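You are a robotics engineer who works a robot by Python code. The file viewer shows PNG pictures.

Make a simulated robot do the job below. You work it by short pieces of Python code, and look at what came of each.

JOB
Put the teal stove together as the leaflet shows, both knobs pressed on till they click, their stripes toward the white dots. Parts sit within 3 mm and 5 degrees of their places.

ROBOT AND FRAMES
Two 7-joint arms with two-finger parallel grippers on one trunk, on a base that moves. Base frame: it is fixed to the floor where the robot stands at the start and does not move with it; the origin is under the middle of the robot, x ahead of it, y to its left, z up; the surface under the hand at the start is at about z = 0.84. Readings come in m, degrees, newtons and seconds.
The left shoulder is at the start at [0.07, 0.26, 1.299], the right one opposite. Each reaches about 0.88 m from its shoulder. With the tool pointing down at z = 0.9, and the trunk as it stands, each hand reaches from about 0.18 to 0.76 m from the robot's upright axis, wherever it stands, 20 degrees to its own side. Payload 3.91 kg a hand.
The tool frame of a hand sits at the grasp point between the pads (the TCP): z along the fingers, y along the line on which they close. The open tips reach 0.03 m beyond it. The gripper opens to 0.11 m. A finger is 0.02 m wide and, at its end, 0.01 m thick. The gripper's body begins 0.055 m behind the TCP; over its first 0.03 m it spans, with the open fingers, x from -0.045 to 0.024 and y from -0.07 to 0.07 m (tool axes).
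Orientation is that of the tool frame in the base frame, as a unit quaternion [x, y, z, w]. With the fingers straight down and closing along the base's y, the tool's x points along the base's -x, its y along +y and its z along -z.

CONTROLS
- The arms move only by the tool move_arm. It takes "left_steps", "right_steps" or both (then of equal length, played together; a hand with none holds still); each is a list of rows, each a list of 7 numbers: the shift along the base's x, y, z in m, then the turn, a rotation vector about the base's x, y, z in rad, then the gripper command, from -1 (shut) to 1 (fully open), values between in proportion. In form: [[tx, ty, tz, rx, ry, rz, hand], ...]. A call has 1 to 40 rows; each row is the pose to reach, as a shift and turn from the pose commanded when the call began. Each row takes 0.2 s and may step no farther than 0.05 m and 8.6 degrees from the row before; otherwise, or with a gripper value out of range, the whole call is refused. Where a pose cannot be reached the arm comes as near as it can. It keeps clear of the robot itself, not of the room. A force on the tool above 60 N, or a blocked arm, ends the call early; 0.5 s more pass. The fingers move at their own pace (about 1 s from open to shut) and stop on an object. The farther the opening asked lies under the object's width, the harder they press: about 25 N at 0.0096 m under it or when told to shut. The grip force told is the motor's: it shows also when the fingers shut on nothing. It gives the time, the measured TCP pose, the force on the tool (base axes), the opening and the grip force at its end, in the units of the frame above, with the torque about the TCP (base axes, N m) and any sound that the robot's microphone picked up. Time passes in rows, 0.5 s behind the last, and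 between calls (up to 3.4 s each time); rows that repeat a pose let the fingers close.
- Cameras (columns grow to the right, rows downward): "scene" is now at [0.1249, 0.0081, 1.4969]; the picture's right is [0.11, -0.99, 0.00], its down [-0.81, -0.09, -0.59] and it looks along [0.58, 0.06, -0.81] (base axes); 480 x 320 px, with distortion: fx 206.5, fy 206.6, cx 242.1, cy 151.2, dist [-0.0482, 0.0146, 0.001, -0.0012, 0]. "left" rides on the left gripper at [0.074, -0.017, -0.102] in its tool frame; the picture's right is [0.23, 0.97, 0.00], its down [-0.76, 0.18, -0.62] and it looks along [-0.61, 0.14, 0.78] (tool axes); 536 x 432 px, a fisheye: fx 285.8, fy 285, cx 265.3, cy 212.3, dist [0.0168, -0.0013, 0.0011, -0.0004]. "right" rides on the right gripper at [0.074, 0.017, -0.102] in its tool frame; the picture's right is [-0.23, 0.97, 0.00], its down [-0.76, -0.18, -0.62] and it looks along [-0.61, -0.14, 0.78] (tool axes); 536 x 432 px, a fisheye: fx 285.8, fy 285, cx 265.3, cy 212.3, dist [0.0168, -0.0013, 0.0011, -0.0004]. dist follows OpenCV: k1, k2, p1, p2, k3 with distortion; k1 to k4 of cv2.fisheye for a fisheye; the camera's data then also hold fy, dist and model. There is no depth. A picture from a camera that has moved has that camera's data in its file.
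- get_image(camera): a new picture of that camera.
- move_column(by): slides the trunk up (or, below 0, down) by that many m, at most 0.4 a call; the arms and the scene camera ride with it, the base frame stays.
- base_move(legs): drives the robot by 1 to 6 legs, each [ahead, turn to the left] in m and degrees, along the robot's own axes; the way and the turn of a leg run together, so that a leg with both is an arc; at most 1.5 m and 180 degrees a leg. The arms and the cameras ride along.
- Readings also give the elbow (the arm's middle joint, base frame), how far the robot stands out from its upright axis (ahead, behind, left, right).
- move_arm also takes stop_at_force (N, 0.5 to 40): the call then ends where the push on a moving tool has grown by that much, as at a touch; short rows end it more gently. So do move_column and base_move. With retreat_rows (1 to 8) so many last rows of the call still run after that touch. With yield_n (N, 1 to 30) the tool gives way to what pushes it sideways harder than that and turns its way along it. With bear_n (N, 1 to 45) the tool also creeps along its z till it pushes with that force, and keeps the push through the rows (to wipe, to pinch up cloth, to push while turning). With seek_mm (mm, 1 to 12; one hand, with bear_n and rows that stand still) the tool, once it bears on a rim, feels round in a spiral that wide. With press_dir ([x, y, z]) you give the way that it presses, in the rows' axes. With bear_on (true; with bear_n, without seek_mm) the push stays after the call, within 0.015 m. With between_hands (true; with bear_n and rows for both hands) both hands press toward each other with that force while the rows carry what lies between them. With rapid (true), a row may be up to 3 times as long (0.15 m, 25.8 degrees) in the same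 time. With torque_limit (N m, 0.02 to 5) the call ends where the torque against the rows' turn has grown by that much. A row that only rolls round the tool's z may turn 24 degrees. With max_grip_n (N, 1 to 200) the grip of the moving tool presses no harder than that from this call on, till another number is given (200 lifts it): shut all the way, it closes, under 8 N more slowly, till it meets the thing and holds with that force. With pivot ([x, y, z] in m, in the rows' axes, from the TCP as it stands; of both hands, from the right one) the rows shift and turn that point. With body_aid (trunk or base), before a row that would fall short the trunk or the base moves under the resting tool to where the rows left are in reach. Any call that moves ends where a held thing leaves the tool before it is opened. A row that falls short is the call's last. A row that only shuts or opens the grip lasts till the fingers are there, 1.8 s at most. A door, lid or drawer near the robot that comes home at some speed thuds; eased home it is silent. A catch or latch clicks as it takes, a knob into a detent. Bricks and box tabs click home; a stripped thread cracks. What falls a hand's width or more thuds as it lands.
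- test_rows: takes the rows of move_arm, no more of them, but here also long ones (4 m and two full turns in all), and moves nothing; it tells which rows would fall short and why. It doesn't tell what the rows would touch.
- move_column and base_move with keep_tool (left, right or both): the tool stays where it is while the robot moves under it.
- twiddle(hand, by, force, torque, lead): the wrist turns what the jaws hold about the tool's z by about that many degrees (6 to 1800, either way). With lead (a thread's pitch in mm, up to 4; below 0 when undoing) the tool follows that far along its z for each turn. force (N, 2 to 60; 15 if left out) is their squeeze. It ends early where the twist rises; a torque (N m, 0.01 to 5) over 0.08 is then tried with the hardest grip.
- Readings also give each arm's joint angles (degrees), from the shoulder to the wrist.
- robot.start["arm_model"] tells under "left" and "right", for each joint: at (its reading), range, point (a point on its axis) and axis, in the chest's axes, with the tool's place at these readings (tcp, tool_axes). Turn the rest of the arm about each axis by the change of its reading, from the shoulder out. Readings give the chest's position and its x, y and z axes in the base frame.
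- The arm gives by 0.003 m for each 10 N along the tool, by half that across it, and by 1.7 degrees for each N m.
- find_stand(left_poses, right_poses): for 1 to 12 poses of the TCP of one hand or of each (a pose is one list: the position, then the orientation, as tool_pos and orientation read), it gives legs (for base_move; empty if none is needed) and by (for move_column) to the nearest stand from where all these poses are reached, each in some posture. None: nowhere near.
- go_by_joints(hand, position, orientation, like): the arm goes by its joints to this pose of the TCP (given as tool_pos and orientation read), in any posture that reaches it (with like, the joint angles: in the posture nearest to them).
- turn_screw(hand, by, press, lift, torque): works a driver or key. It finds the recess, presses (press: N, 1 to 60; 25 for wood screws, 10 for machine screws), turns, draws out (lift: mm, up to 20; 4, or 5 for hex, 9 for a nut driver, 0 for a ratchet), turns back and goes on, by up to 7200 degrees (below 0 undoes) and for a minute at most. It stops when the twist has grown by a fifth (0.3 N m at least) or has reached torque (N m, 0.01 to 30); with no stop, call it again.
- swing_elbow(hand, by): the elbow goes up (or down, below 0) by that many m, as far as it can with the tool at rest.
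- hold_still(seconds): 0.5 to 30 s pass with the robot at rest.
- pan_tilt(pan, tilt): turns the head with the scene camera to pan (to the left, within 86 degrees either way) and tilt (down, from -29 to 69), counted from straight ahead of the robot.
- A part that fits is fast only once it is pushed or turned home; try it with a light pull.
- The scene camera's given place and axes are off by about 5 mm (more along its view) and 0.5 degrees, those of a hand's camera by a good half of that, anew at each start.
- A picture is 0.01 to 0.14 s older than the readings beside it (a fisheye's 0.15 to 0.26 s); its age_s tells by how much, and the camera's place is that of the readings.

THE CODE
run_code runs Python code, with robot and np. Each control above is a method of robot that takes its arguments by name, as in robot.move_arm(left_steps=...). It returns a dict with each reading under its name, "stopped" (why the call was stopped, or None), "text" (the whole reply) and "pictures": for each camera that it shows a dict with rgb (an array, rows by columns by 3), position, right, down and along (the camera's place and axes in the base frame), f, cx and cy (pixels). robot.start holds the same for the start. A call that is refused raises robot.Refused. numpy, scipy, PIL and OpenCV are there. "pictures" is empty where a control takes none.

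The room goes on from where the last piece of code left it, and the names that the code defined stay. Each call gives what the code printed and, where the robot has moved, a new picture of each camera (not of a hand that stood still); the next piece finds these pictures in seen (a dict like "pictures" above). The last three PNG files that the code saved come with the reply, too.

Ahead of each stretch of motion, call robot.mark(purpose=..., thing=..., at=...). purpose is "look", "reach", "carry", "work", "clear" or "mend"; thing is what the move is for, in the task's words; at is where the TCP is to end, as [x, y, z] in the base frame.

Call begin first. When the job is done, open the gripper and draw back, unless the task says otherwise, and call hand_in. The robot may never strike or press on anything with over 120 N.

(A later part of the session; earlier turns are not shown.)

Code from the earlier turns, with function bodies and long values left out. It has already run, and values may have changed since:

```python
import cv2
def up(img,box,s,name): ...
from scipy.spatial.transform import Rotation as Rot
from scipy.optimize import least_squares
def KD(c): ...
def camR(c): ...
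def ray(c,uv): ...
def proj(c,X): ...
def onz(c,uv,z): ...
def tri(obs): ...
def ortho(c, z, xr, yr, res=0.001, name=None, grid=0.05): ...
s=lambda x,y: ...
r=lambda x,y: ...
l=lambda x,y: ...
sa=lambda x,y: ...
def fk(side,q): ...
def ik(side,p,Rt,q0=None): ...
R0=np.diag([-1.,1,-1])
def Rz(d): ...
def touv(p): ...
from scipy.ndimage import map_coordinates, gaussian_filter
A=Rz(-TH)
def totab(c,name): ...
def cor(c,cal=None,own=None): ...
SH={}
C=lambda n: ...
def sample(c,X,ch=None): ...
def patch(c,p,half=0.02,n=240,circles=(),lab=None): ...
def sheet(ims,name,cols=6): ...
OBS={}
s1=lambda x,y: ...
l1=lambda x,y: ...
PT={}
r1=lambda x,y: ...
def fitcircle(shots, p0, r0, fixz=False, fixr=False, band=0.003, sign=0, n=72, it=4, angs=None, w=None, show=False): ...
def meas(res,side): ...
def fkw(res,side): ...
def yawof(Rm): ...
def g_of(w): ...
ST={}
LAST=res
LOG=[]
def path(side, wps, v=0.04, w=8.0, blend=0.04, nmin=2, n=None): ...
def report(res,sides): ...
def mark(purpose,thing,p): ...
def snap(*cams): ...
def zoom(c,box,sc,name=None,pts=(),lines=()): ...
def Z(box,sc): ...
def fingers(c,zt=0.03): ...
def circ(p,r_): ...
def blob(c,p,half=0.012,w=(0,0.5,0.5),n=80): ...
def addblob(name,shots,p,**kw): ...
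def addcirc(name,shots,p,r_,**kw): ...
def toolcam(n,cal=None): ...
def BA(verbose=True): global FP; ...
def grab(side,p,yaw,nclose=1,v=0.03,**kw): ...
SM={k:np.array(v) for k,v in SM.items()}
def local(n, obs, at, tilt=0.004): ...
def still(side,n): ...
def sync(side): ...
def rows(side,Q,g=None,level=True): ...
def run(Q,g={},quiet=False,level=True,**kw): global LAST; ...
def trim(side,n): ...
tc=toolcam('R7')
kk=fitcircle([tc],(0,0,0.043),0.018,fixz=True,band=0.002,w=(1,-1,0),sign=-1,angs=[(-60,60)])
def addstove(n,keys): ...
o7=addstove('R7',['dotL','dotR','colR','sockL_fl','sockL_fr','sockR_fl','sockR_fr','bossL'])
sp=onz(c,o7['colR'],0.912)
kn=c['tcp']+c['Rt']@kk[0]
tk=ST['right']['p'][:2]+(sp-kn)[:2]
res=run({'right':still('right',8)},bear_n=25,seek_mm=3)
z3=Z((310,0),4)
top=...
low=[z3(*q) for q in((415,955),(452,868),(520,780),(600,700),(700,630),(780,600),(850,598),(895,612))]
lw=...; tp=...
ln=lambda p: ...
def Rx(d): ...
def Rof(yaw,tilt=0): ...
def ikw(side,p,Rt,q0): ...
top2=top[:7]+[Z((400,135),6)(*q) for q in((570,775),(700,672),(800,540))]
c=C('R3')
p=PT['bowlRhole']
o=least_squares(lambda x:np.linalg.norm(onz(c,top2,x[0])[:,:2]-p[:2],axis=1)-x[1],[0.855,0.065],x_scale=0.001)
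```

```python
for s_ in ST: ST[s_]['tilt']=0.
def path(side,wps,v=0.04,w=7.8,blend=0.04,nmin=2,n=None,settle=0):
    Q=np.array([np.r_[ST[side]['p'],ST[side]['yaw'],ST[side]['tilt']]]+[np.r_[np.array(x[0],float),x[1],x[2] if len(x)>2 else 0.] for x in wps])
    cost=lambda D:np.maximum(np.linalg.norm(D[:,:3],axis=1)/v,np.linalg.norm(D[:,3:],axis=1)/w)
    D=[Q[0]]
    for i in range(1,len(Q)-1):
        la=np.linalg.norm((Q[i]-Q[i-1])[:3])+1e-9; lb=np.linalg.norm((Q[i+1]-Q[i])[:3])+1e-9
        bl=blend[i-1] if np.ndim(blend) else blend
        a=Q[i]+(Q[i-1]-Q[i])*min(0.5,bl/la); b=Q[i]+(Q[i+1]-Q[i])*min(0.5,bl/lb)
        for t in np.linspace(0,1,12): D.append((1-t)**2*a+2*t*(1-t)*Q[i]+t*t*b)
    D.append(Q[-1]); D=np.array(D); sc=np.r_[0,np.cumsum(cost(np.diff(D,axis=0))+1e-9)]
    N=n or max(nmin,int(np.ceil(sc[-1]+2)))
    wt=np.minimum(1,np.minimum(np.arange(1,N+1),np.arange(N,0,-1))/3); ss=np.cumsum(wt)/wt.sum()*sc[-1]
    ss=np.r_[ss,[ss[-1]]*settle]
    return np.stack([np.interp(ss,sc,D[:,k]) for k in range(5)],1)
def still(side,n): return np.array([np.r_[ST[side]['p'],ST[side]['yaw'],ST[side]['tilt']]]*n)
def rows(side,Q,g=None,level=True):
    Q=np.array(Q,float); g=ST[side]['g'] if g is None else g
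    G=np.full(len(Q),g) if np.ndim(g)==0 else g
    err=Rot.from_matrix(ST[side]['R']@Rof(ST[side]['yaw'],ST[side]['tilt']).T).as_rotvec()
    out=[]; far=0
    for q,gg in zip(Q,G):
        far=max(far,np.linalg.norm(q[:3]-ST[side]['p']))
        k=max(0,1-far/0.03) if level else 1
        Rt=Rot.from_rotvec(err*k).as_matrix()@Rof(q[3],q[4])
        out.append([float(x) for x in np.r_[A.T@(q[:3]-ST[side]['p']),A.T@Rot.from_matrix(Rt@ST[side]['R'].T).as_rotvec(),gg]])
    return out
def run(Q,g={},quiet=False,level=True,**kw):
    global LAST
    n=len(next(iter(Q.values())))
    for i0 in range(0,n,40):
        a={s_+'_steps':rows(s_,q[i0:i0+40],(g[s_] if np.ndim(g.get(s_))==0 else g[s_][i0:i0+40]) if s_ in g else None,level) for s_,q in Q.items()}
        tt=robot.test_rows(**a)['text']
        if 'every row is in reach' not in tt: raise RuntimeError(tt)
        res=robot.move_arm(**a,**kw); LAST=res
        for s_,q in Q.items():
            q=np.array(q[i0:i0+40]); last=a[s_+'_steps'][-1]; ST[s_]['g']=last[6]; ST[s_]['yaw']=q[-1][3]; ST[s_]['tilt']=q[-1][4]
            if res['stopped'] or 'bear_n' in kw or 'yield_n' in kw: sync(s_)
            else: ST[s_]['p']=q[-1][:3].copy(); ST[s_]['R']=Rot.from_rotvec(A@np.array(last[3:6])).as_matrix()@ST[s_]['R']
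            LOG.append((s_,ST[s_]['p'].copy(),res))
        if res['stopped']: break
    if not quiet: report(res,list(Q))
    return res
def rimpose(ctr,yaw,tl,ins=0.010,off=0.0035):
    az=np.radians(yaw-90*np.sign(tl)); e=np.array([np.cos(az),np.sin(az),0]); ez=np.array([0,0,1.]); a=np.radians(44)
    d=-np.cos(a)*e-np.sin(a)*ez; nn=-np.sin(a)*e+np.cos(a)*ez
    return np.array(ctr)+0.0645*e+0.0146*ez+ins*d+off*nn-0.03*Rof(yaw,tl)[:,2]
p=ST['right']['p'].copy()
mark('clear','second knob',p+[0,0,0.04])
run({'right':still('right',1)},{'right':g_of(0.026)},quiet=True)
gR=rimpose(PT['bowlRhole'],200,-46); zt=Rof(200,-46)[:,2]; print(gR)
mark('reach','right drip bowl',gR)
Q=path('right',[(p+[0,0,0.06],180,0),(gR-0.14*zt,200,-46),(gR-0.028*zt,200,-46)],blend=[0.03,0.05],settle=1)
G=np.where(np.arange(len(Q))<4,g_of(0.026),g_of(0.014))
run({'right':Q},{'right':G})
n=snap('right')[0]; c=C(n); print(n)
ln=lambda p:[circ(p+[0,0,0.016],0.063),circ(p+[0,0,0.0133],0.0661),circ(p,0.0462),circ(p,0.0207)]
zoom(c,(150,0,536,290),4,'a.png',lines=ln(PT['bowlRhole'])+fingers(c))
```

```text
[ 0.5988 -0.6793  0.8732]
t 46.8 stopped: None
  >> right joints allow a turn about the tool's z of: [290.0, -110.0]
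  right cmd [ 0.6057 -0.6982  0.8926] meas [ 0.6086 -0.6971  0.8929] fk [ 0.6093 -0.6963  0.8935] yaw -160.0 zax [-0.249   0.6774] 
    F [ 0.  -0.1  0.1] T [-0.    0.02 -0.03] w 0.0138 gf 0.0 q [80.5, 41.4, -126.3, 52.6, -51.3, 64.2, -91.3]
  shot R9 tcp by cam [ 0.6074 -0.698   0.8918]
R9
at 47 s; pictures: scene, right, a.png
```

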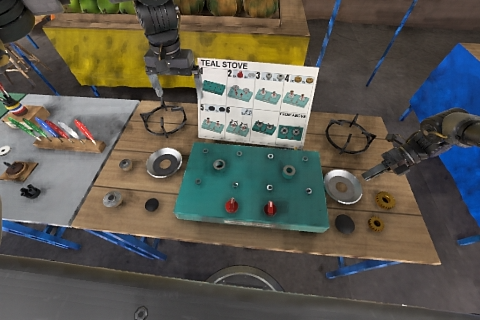

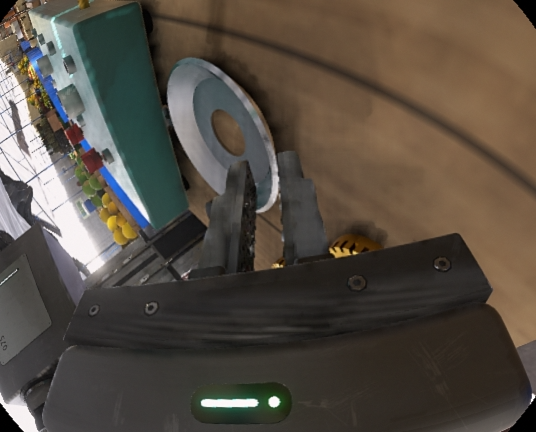

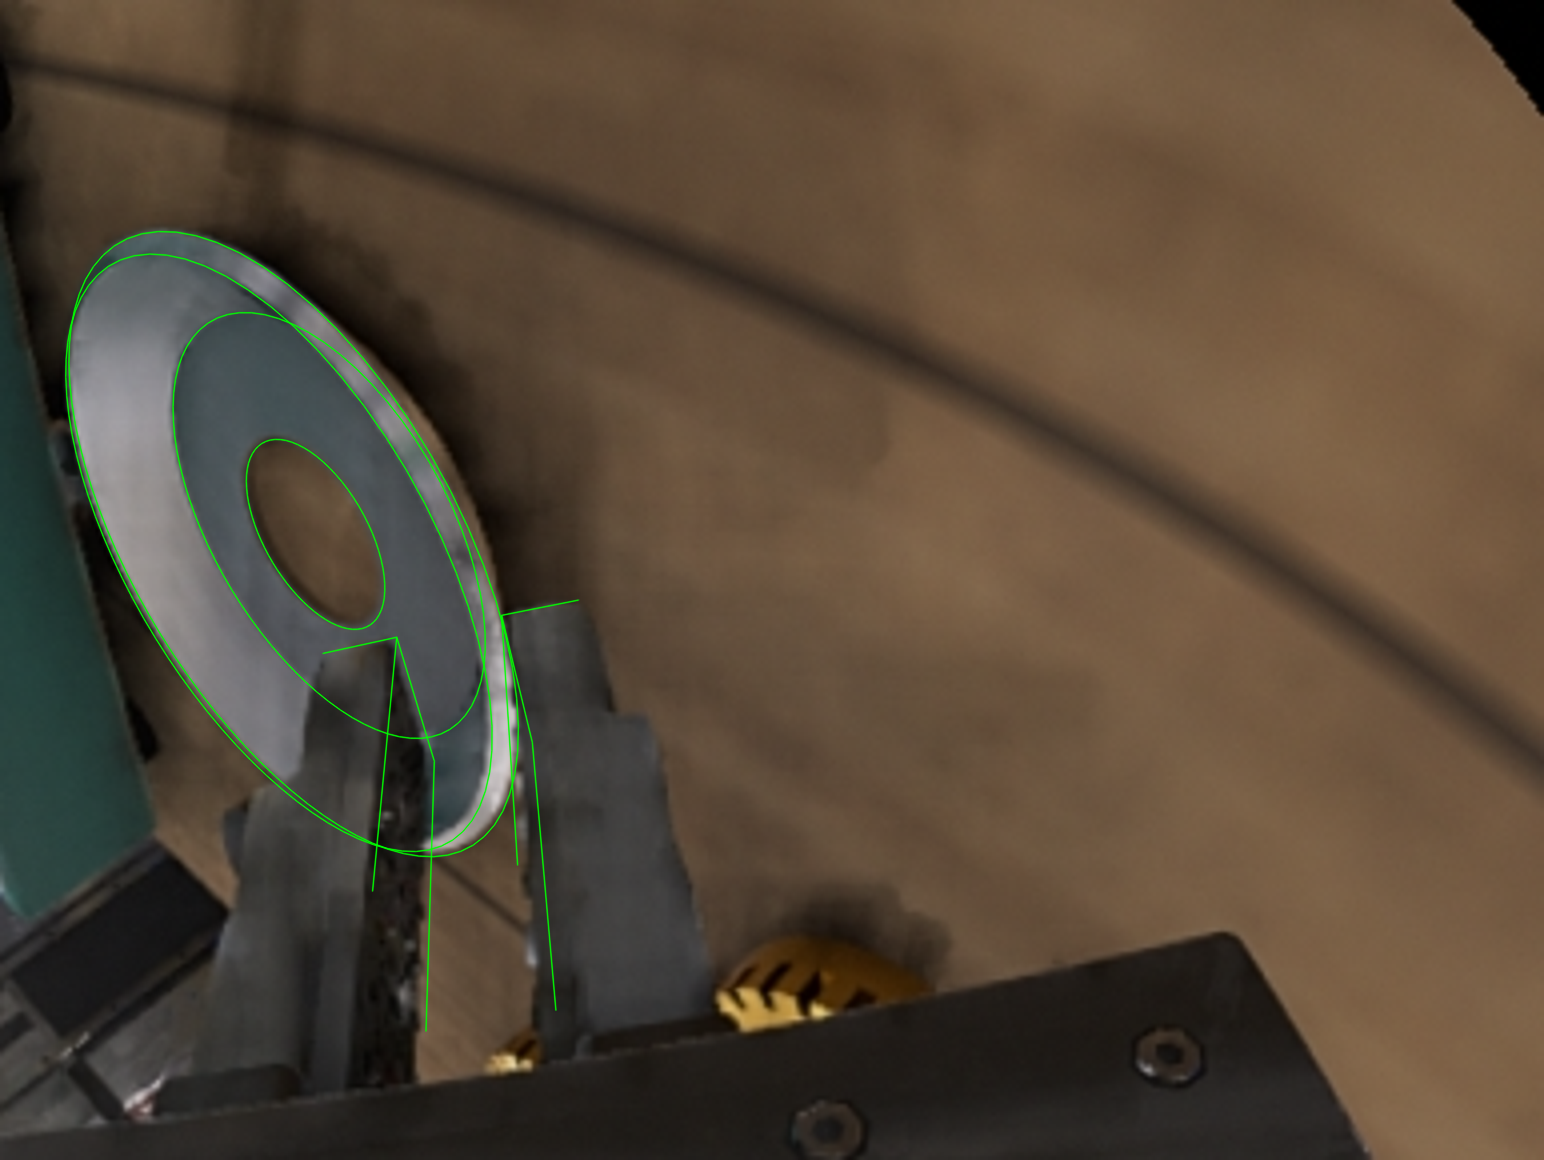

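```python
q=fitcircle(['R9'],PT['bowlRhole'],0.0207,fixz=True,band=0.002,w=(1,0,-1),sign=-1); print(q,PT['bowlRhole'])
ST['right']['p']=SH['R9']['tcp'].copy()
mark('reach','right drip bowl',gR)
res=run({'right':path('right',[(gR-0.016*zt,200,-46),(gR,200,-46)],v=0.008,blend=0.005)},stop_at_force=5)
if not res['stopped']:
    run({'right':still('right',2)},{'right':-1.0})
n=snap('right')[0]; c=C(n); print(n)
zoom(c,(130,40,400,290),5,'a.png',lines=ln(PT['bowlRhole'])+fingers(c))
```

```text
(array([ 0.573 , -0.6067,  0.8422]), 0.02043, 0.15) [ 0.5727 -0.6075  0.8422]
t 48.5 stopped: None
  >> right joints allow a turn about the tool's z of: [290.0, -110.0]
  right cmd [ 0.5988 -0.6793  0.8732] meas [ 0.5993 -0.6804  0.8732] fk [ 0.5999 -0.6788  0.8737] yaw -159.9 zax [-0.251  0.676] 
    F [ 0.1 -0.7  0.9] T [-0.   -0.01  0.01] w 0.0138 gf 0.2 q [77.5, 42.3, -122.0, 55.9, -50.1, 59.3, -89.4]
t 49.2 stopped: None
  >> right joints allow a turn about the tool's z of: [290.0, -110.0]
  right cmd [ 0.5988 -0.6793  0.8732] meas [ 0.5995 -0.6803  0.8734] fk [ 0.6006 -0.6789  0.874 ] yaw -160.0 zax [-0.2519  0.6776] 
    F [-0.5 -0.2  1.2] T [ 0.06  0.1  -0.04] w 0.003 gf 24.9 q [77.5, 42.2, -122.1, 55.6, -50.1, 59.6, -89.4]
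  shot R10 tcp by cam [ 0.5973 -0.6814  0.8732]
R10
at 49 s; pictures: scene, right, a.png
```

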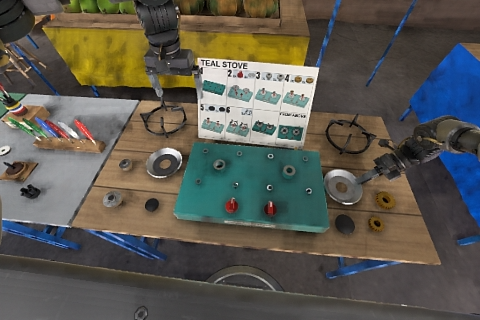

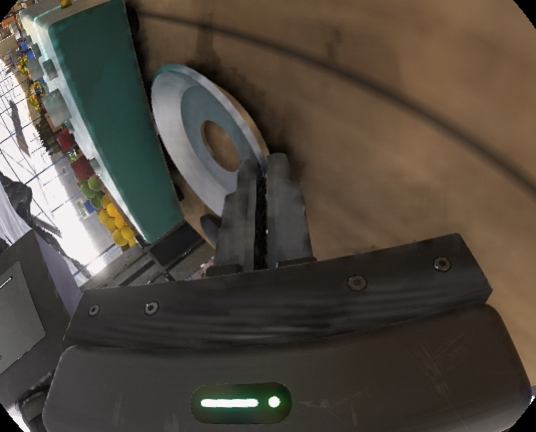

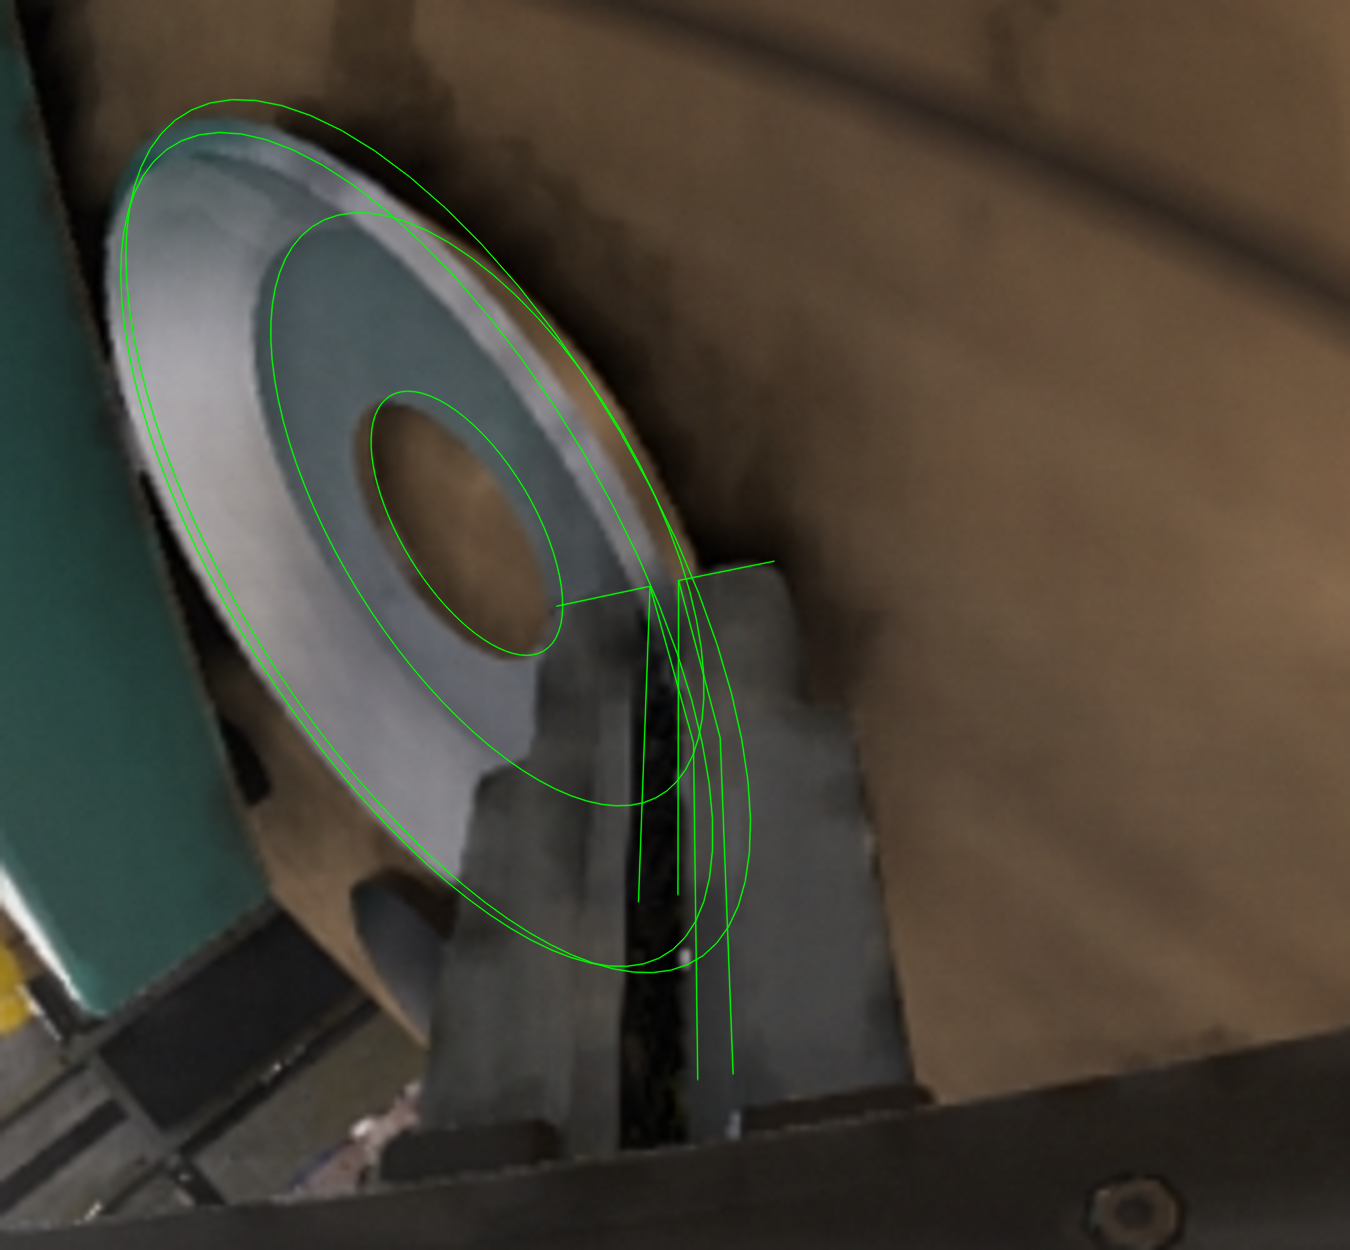

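```python
def fitmodel(c,curves,pose,x0,sig,mask=None,bands=(5,4,3,2,2),verbose=True):
    # curves: list of (N,3) polylines in the part's frame; pose(x)->(R,t); edge search along the picture normals
    x=np.array(x0,float); x00=x.copy(); im=gaussian_filter(c['rgb'].astype(float),(0.6,0.6,0))
    for bd in bands:
        Rm,t=pose(x); Pm=[];Nn=[];E=[]
        for cv_ in curves:
            uv=proj(c,cv_@Rm.T+t); tg=np.gradient(uv,axis=0); nr=np.c_[-tg[:,1],tg[:,0]]; nr/=np.linalg.norm(nr,axis=1)[:,None]+1e-9
            ts=np.linspace(-bd,bd,8*bd+1); S_=uv[:,None]+nr[:,None]*ts[None,:,None]
            I=np.stack([map_coordinates(im[...,k],[S_[...,1],S_[...,0]],order=3,mode='nearest') for k in range(3)],-1)
            m=np.linalg.norm(np.gradient(I,axis=1),axis=2); i=m.argmax(1); st=m.max(1)
            ok=(i>0)&(i<len(ts)-1)&(st>1.2)&(uv[:,0]>2)&(uv[:,1]>2)&(uv[:,0]<im.shape[1]-3)&(uv[:,1]<im.shape[0]-3)
            if mask is not None: ok&=~mask[np.clip(uv[:,1].round().astype(int),0,im.shape[0]-1),np.clip(uv[:,0].round().astype(int),0,im.shape[1]-1)]
            Pm.append(cv_[ok]);Nn.append(nr[ok]);E.append(S_[np.arange(len(i)),i][ok])
        Pm,Nn,E=map(np.concatenate,(Pm,Nn,E))
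        def f(x):
            Rm,t=pose(x); return np.r_[((proj(c,Pm@Rm.T+t)-E)*Nn).sum(1),(x-x00)/sig*0.4]
        o=least_squares(f,x,loss='cauchy',f_scale=0.5,x_scale=sig); x=o.x
    if verbose: print('  fit n',len(Pm),'med px %.2f'%np.median(np.abs(o.fun[:len(Pm)])))
    return x
def handmask(n):
    tc=toolcam(n); m=np.zeros(tc['rgb'].shape[:2],np.uint8); w=tc['w']/2
    for sg in(1,-1):
        for th,z0,z1 in((0.012,-0.05,0.03),(0.019,-0.05,0.009)):
            P=np.array([[x,sg*y,z] for x in(-.01,.01) for y in(w,w+th) for z in(z0,z1)])
            cv2.fillConvexPoly(m,cv2.convexHull(proj(tc,P).round().astype(np.int32)),1)
    poly=np.array([[78,288],[464,231],[536,330],[536,432],[30,432]] if tc['name']=='right' else [[48,208],[456,273],[510,432],[0,432],[0,320]],np.int32)
    cv2.fillConvexPoly(m,poly,1)
    return cv2.dilate(m,np.ones((5,5),np.uint8))>0
pose5=lambda x:(Rot.from_rotvec([x[3],x[4],0]).as_matrix(),x[:3])
def fitbowl(n,x0,name='a.png',box=(110,20,430,290),extra=()):
    c=C(n); x=np.array(x0,float)
    for it in range(2):
        az=np.arctan2(*(c['position']-x[:3])[1::-1])
        def arc(r_,z,a0,a1): a=az+np.radians(np.linspace(a0,a1,int((a1-a0)/3))); return np.c_[r_*np.cos(a),r_*np.sin(a),z+0*a]
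        cv_=[arc(.0205,0,-100,100),arc(.0462,0,85,275),arc(.063,.016,-95,95),arc(.063,.016,150,210),arc(.0661,.0133,-125,125)]
        x=fitmodel(c,cv_,pose5,x,np.r_[[.01]*3,.1,.1],handmask(n),bands=(3,3,2,2))
    Rm,t=pose5(x); print('bowl centre',t,'tilt about u,v (deg)',np.round(np.degrees(x[3:]),2),'in tool',c['Rt'].T@(t-c['tcp']))
    zoom(c,box,4,name,lines=[k@Rm.T+t for k in cv_]+list(extra))
    return x
x10=fitbowl('R10',np.r_[PT['bowlRhole']+[-0.001,0.003,0.002],0,0],'b.png')
rel=x10[:3]-SH['R10']['tcp']
endR=np.r_[PT['bossR'][:2],0.9125]-rel
mark('carry','right drip bowl',endR)
run({'right':path('right',[(gR+[0,-0.002,0.03],200,-46)],v=0.015,settle=1)})
n=snap('right')[0]
x11=fitbowl(n,np.r_[SH[n]['tcp']+rel,x10[3:]])
```

```text
fit n 189 med px 0.24
  fit n 189 med px 0.25
bowl centre [ 0.57   -0.604   0.8426] tilt about u,v (deg) [ 1.32 -0.69] in tool [-0.0002 -0.0344  0.0804]
t 50.6 stopped: None
  >> right joints allow a turn about the tool's z of: [280.0, -110.0]
  right cmd [ 0.5988 -0.6813  0.9032] meas [ 0.5988 -0.6816  0.9049] fk [ 0.6002 -0.6811  0.9038] yaw -160.0 zax [-0.2454  0.6777] 
    F [-0.3  1.2 -1.6] T [-0.05  0.    0.  ] w 0.0028 gf 25.1 q [81.5, 44.9, -121.5, 60.7, -52.8, 57.9, -88.6]
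  shot R11 tcp by cam [ 0.5987 -0.6815  0.9038]
  fit n 178 med px 0.25
  fit n 180 med px 0.26
bowl centre [ 0.5705 -0.6063  0.8721] tilt about u,v (deg) [-0.46 -1.7 ] in tool [-0.0009 -0.0324  0.0802]
at 51 s; pictures: scene, right, b.png, a.png
```

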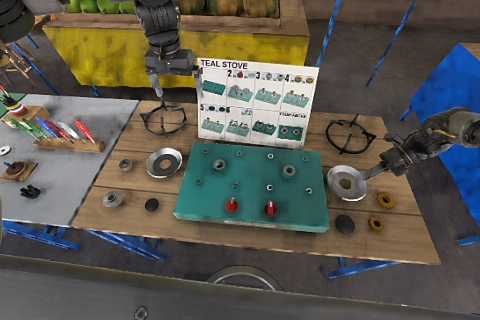

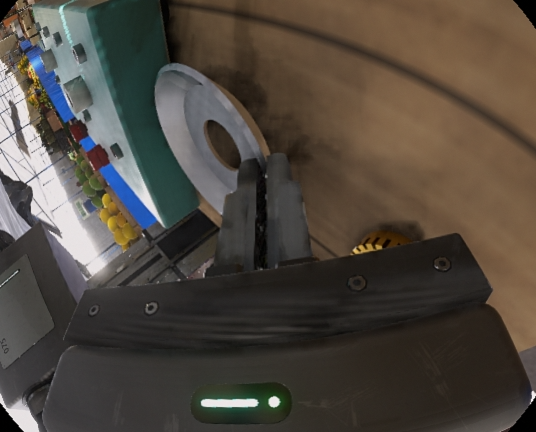

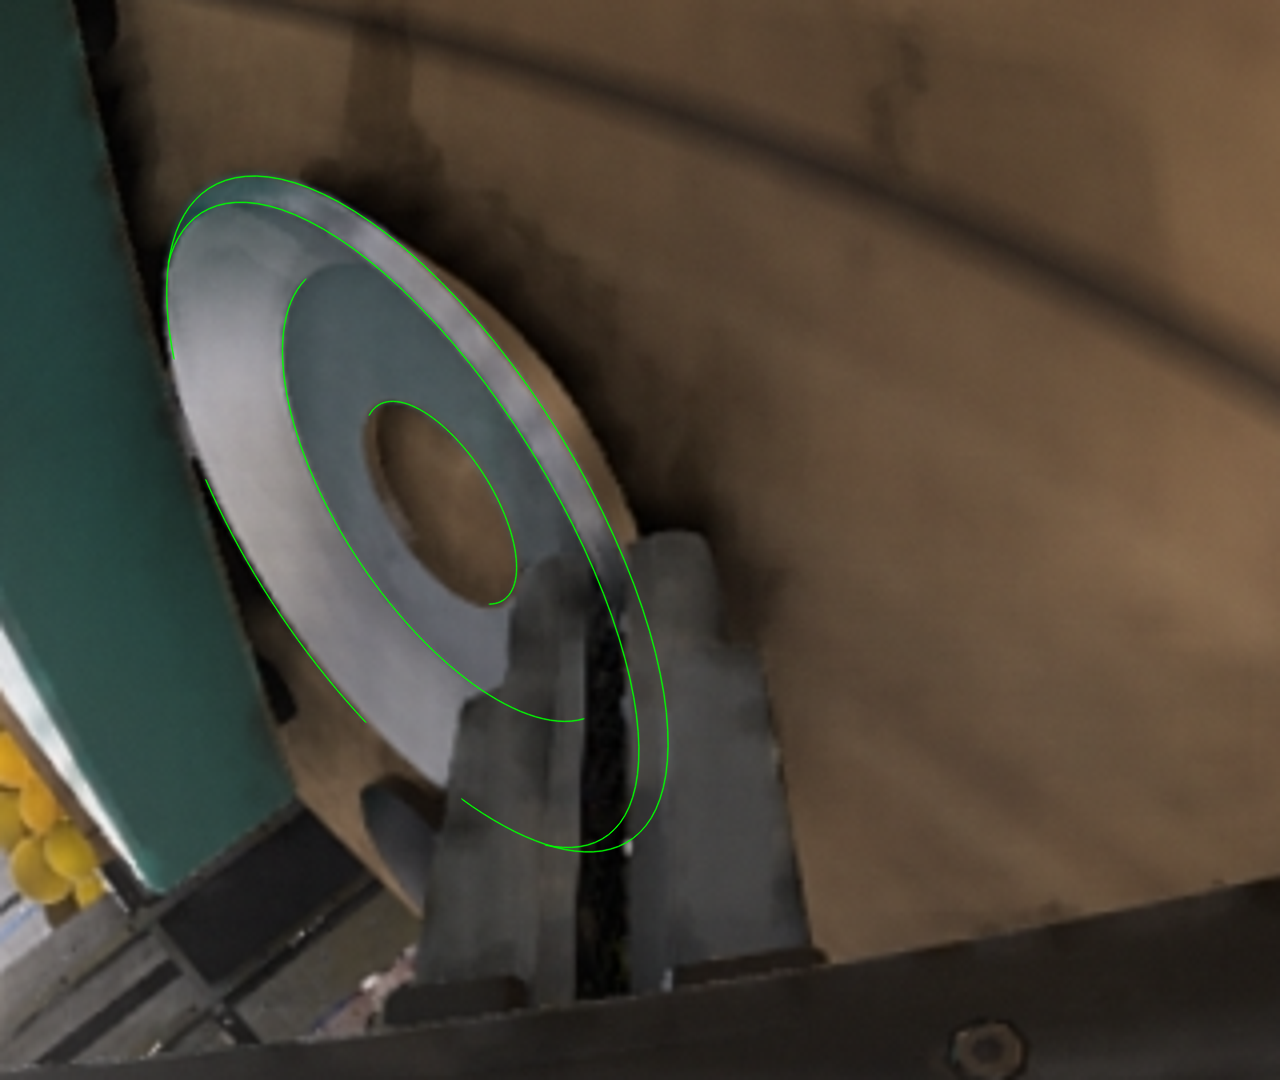

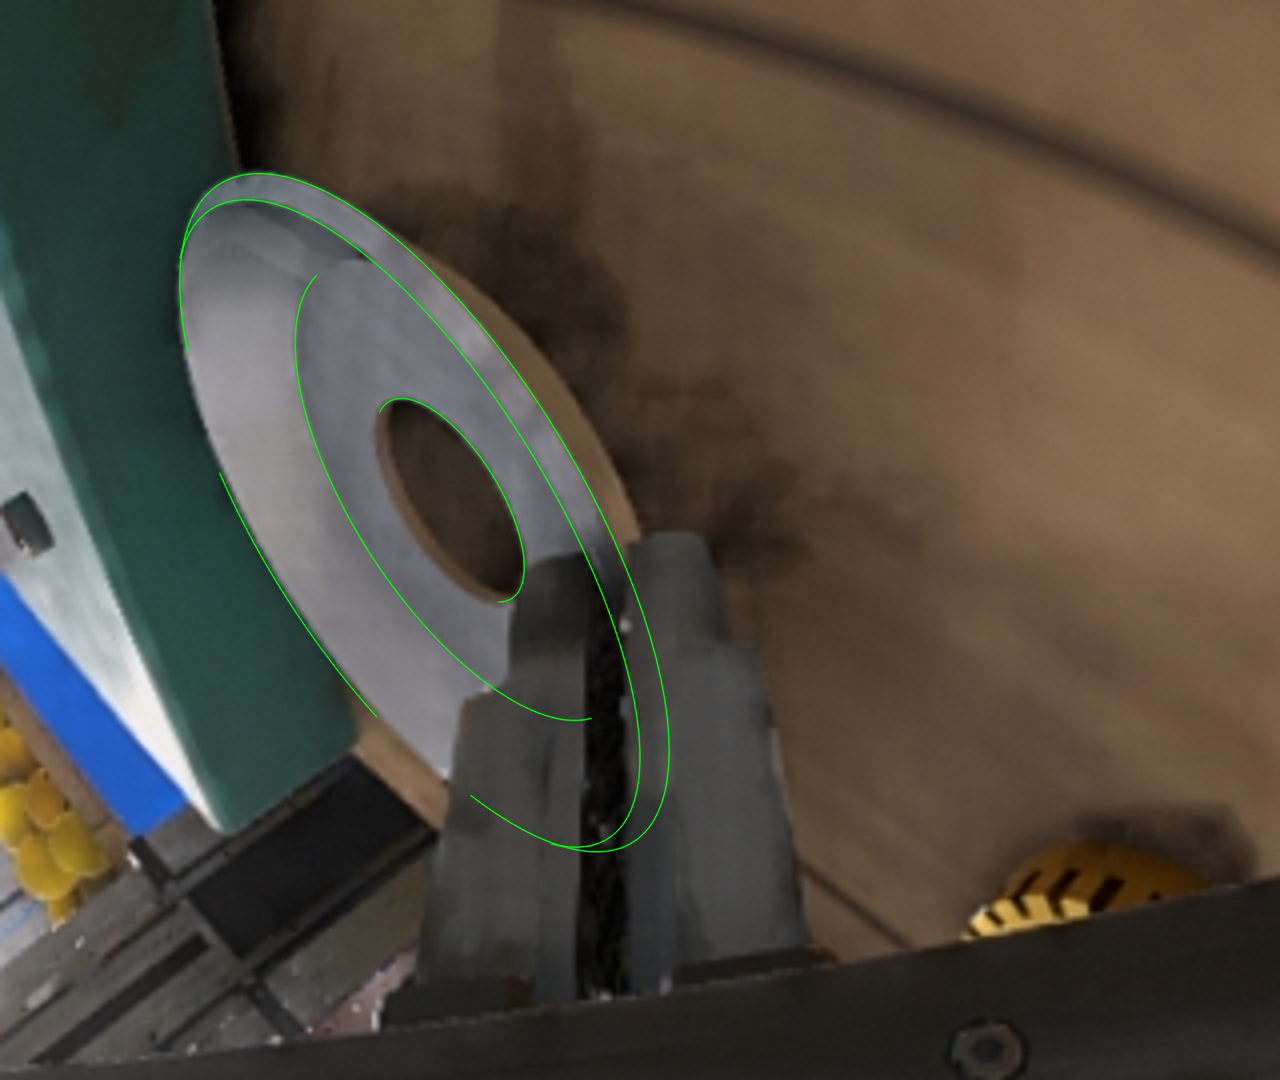

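```python
rel=x11[:3]-SH['R11']['tcp']
hov=np.r_[PT['bossR'][:2],0.940]-rel
run({'right':path('right',[((*ST['right']['p'][:2],1.005),200,-46),((*hov[:2],1.005),200,-46),(hov,200,-46)],v=0.03,blend=[0.035,0.025],settle=1)})
n,ns=snap('right','scene')
x12=fitbowl(n,np.r_[SH[n]['tcp']+rel,x11[3:]],extra=[circ(PT['bossR'],0.019)]+[circ(PT['sockR_'+k],0.0091) for k in('fl','fr','bl','br')])
print(PT['bossR'])
```

```text
t 53.8 stopped: None
  >> right joints allow a turn about the tool's z of: [240.0, -130.0]
  right cmd [ 0.5984 -0.4828  0.9722] meas [ 0.598  -0.4834  0.9732] fk [ 0.5995 -0.4824  0.9727] yaw -160.0 zax [-0.2485  0.6801] 
    F [-0.4  0.8 -0.1] T [-0.08 -0.03 -0.01] w 0.0028 gf 25.1 q [80.9, 41.5, -100.6, 89.4, -49.9, 34.1, -57.1]
  shot R12 tcp by cam [ 0.5963 -0.4857  0.9713]
  fit n 179 med px 0.25
  fit n 181 med px 0.27
bowl centre [ 0.5693 -0.4085  0.9397] tilt about u,v (deg) [-0.24 -1.85] in tool [-0.0001 -0.0323  0.0811]
[ 0.5702 -0.4076  0.9307]
at 54 s; pictures: scene, right, a.png
```

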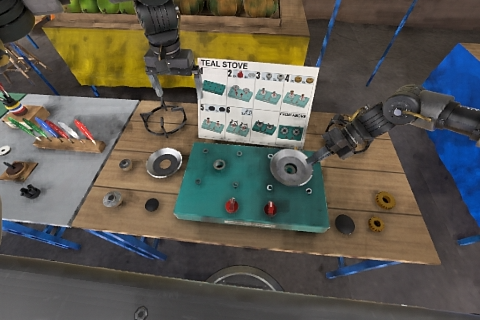

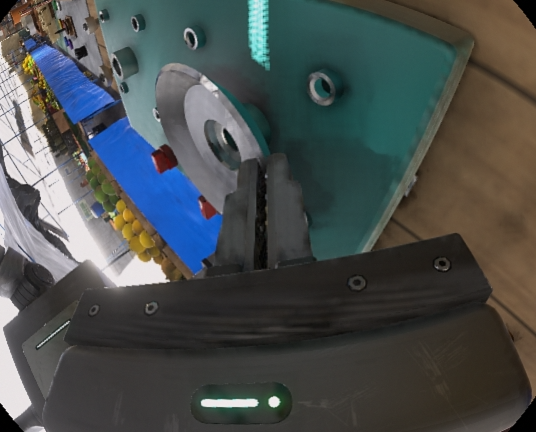

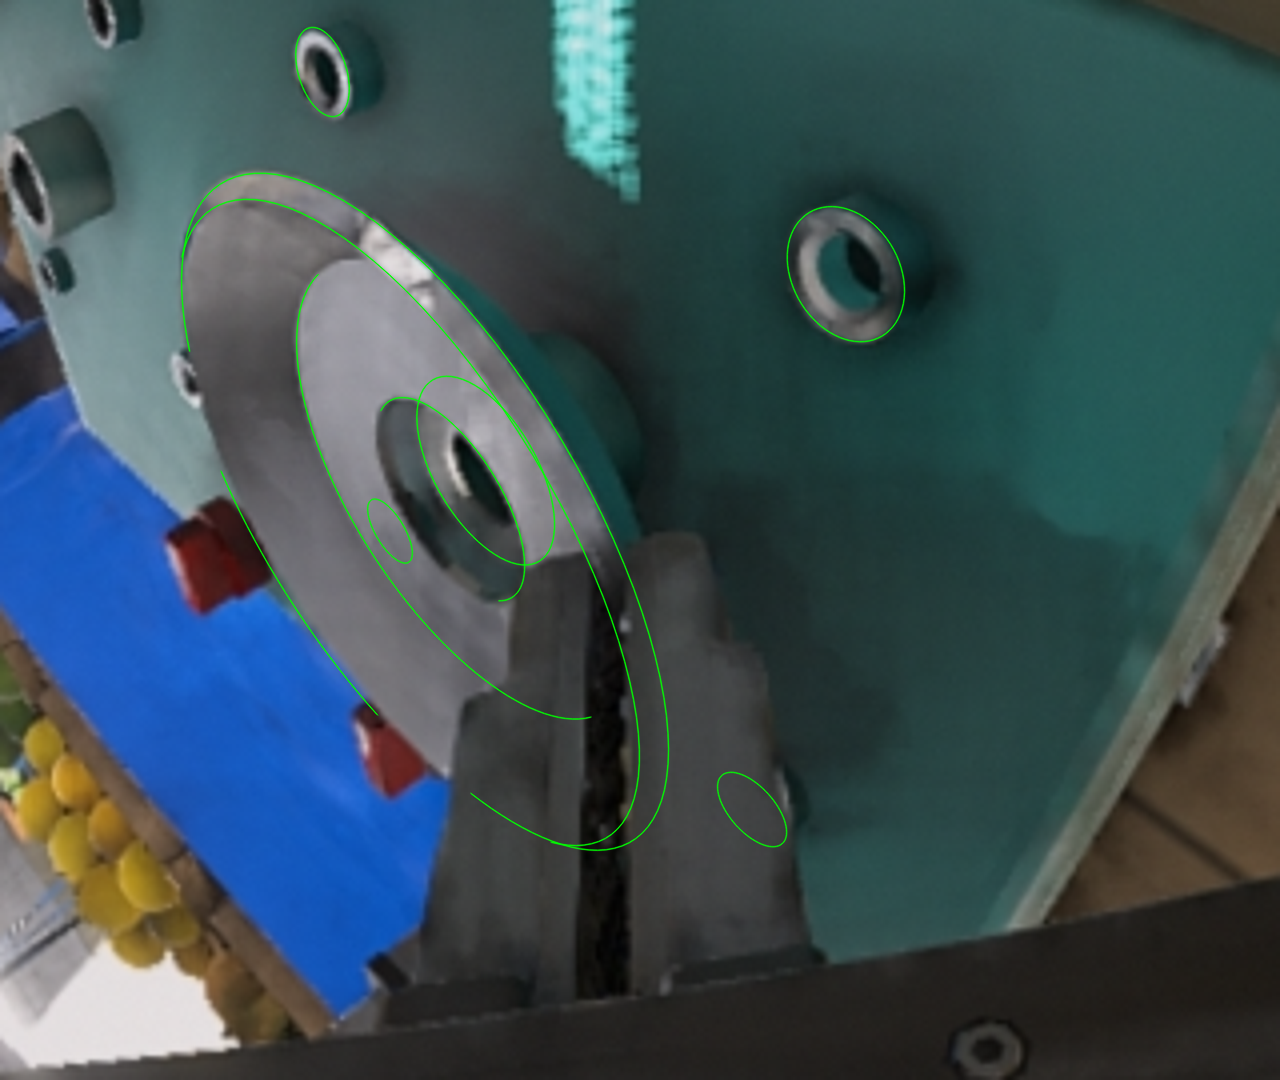

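```python
o=addstove('R12',['sockR_br','sockR_bl','sockL_br'])
c=C('R12'); off=np.mean([onz(c,o[k],PT[k][2])-PT[k] for k in('sockR_br','sockR_bl')],0); print(off)
bc=(x12[:3]+SH['R12']['tcp']+rel)/2
d=np.r_[(PT['bossR']+off*0.7-bc)[:2],0]; print(d)
p=ST['right']['p']+d
Q=path('right',[(p+[0,0,-0.003],200,-46),(p+[0,0,0.9125-bc[2]],200,-46)],v=0.005,blend=0.001)
res=run({'right':Q},stop_at_force=2.5)
n,ns=snap('right','scene')
x13=fitbowl(n,np.r_[SH[n]['tcp']+rel,x11[3:]],extra=[circ(PT['bossR'],0.019)])
```

```text
sockR_br [-0.4  0.4]; sockR_bl [-0.8 -0. ]; sockL_br [-1.2 -0.4]; 
[-0.0006  0.0002  0.    ]
[0.0007 0.0014 0.    ]
t 55.8 stopped: None
  >> right joints allow a turn about the tool's z of: [240.0, -130.0]
  right cmd [ 0.5991 -0.4814  0.9449] meas [ 0.5981 -0.4818  0.9446] fk [ 0.6006 -0.4819  0.945 ] yaw -160.0 zax [-0.2498  0.6821] 
    F [-0.4 -0.7  0.3] T [0.03 0.05 0.06] w 0.0028 gf 25.1 q [78.3, 40.0, -101.7, 86.1, -48.4, 34.0, -59.5]
  shot R13 tcp by cam [ 0.5981 -0.4822  0.9449]
  fit n 176 med px 0.29
  fit n 178 med px 0.32
bowl centre [ 0.5705 -0.4064  0.9123] tilt about u,v (deg) [-0.14 -2.06] in tool [-0.0001 -0.0317  0.0808]
at 56 s; pictures: scene, right, a.png
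```

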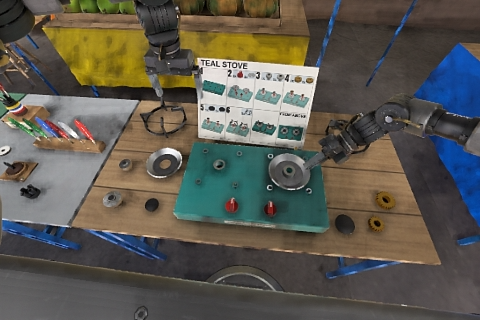

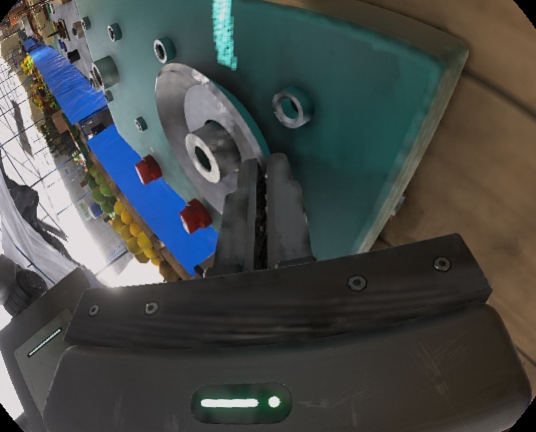

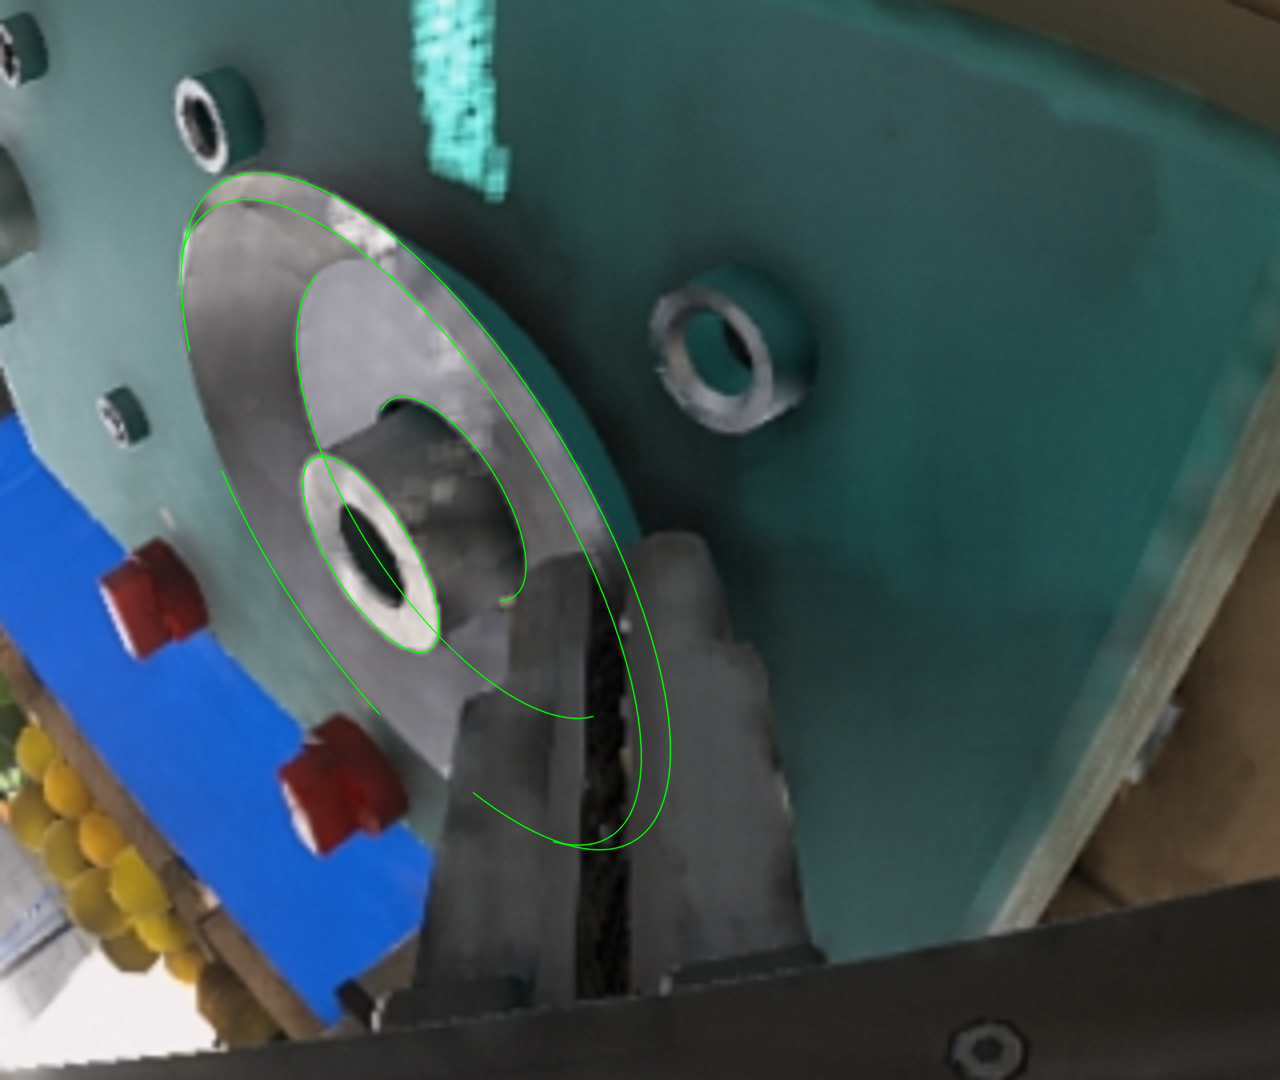

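```python
addstove('R13',['sockR_br','sockR_bl','sockL_br','sockR_fl','bossR'])
p=ST['right']['p'].copy()
wait=np.r_[PT['crownL'][:2],0.95]
mark('clear','right drip bowl',p-0.05*zt)
run({'right':still('right',1)},{'right':g_of(0.013)})
mark('clear','right drip bowl',wait)
Q=path('right',[(p-0.07*zt,200,-46),((0.56,-0.70,1.0),185,-10),(wait,180,0)],v=0.035,blend=[0.03,0.04])
G=np.where(np.arange(len(Q))<4,g_of(0.013),g_of(0.085))
run({'right':Q},{'right':G})
gL=rimpose(PT['bowlLhole'],-22,-46); ztL=Rof(-22,-46)[:,2]; print(gL)
mark('reach','left drip bowl',gL)
Q=path('left',[(gL-0.14*ztL,-22,-46),(gL-0.028*ztL,-22,-46)],blend=0.05,settle=1)
run({'left':Q},{'left':g_of(0.014)})
n,nr,ns=snap('left','right','scene'); c=C(n); print(n)
zoom(c,(0,0,400,290),4,'a.png',lines=ln(PT['bowlLhole'])+fingers(c))
```

```text
sockR_br [0.3 0.4]; sockR_bl [-0.3 -0. ]; sockL_br [-0.9  0.7]; sockR_fl [-0.9  1.2]; (array([ 0.5703, -0.4075,  0.9307]), 0.01918, 0.29)
bossR [0.1 0.1]; 
t 56.4 stopped: None
  >> right joints allow a turn about the tool's z of: [240.0, -130.0]
  right cmd [ 0.5991 -0.4814  0.9449] meas [ 0.5982 -0.4816  0.9442] fk [ 0.6    -0.4812  0.9441] yaw -159.9 zax [-0.2505  0.6756] 
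    F [-0.5  0.2  0.6] T [0.03 0.04 0.  ] w 0.0127 gf 0.0 q [78.4, 39.8, -101.8, 86.2, -48.7, 33.7, -59.3]
t 59.2 stopped: None
  >> right joints allow a turn about the tool's z of: [220.0, -130.0]
  right cmd [ 0.5342 -0.7464  0.95  ] meas [ 0.5333 -0.7476  0.9507] fk [ 0.5333 -0.7477  0.9514] yaw -179.9 zax [0.0022 0.0098] 
    F [-0.1  0.6 -1. ] T [0.   0.03 0.01] w 0.0852 gf 0.0 q [94.8, 62.9, -115.0, 107.6, -69.0, -3.9, -47.3]
[0.6376 0.1067 0.8732]
Traceback (most recent call last):
  File "code35", line 14, in <module>
    run({'left':Q},{'left':g_of(0.014)})
    ~~~^^^^^^^^^^^^^^^^^^^^^^^^^^^^^^^^^
  File "code30", line 35, in run
    if 'every row is in reach' not in tt: raise RuntimeError(tt)
                                          ^^^^^^^^^^^^^^^^^^^^^^
RuntimeError: left hand would fall short: row 9, 10 (row 9: joint 3 at its end (1 is at the shoulder); short by 0.025 m and 4.0 degrees; another posture of the arm reaches the last pose; with body_aid the robot looks for a place from which the rows are in reach)
at 59 s; pictures: scene, right
```

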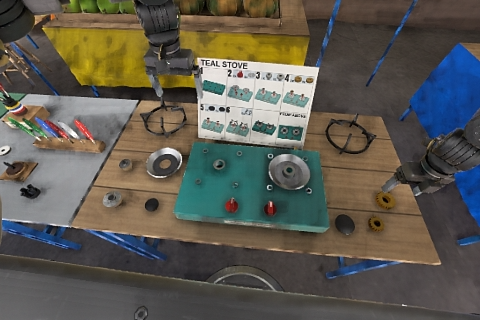

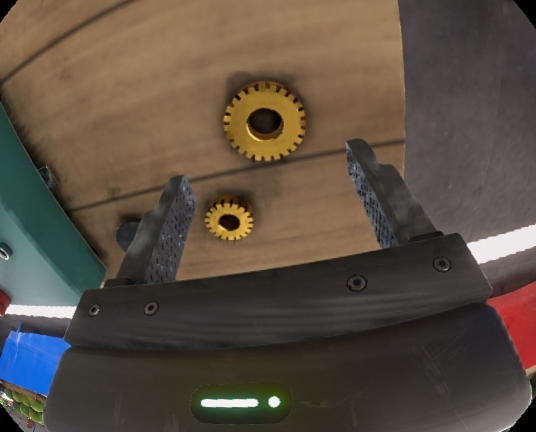

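```python
nr,ns=snap('right','scene')
for yaw in(-22,-18,-15,-12):
    g_=rimpose(PT['bowlLhole'],yaw,-46); z_=Rof(yaw,-46)[:,2]
    for nm,wp in(('a',[(g_-0.14*z_,yaw,-46)]),('b',[(g_-0.07*z_+[0,0,0.02],yaw+5,-46)]),('c',[((0.62,0.12,0.99),0,-40)])):
        Q=path('left',wp+[(g_-0.028*z_,yaw,-46)],blend=0.05)
        Q=np.vstack([Q,np.r_[g_,yaw,-46],np.r_[g_+[0,0,0.04],yaw,-46],np.r_[g_+[0,0,0.08],yaw,-46],np.r_[g_+[0,0,0.12],yaw,-46]])
        print(yaw,nm,len(Q),robot.test_rows(left_steps=rows('left',Q))['text'][:150])
print(onz(C('S1'),[s1(167,452),s1(328,478)],0.887),onz(C('S1'),s1(328,478),0.848))
```

```text
shot R14 tcp by cam [ 0.5321 -0.7479  0.9504]
-22 a 17 left hand would fall short: row 9, 10 (row 9: joint 3 at its end (1 is at the shoulder); short by 0.025 m and 4.0 degrees; another posture of the arm 
-22 b 15 every row is in reach
-22 c 15 every row is in reach
-18 a 17 every row is in reach
-18 b 15 every row is in reach
-18 c 15 every row is in reach
-15 a 17 every row is in reach
-15 b 15 every row is in reach
-15 c 15 every row is in reach
-12 a 17 every row is in reach
-12 b 15 every row is in reach
-12 c 15 every row is in reach
[[0.4417 0.1448 0.887 ]
 [0.4342 0.0084 0.887 ]] [0.4475 0.0278 0.848 ]
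at 59 s; pictures: scene
```

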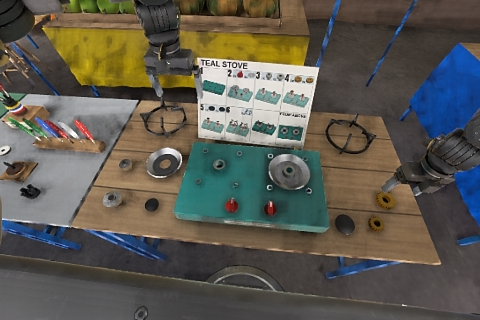

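```python
YL=-19
gL=rimpose(PT['bowlLhole'],YL,-46); ztL=Rof(YL,-46)[:,2]; print(gL)
mark('reach','left drip bowl',gL)
Q=path('left',[(gL-0.07*ztL+[0,0,0.02],YL+3,-46),(gL-0.028*ztL,YL,-46)],blend=0.05,settle=1)
run({'left':Q},{'left':g_of(0.014)})
n=snap('left')[0]; c=C(n); print(n)
x=fitbowl(n,np.r_[PT['bowlLhole'],0,0],extra=fingers(c)); print(PT['bowlLhole'])
```

```text
[0.6339 0.1081 0.8732]
t 62.0 stopped: None
  >> left joints allow a turn about the tool's z of: [290.0, -100.0]
  left cmd [0.6404 0.1271 0.8926] meas [0.6407 0.1275 0.8908] fk [0.6395 0.1281 0.892 ] yaw -18.9 zax [-0.2343 -0.6813] 
    F [ 0.7  0.4 -0.8] T [0.01 0.   0.  ] w 0.0143 gf 0.1 q [78.4, 36.3, -134.7, 37.2, -46.8, 77.4, 88.7]
  shot L15 tcp by cam [0.6402 0.1286 0.8926]
L15
  fit n 237 med px 0.26
  fit n 238 med px 0.26
bowl centre [0.6086 0.0344 0.8427] tilt about u,v (deg) [-0.04 -0.  ] in tool [-0.0003 -0.0333  0.1052]
[0.609  0.0358 0.8422]
at 62 s; pictures: scene, left, a.png
```

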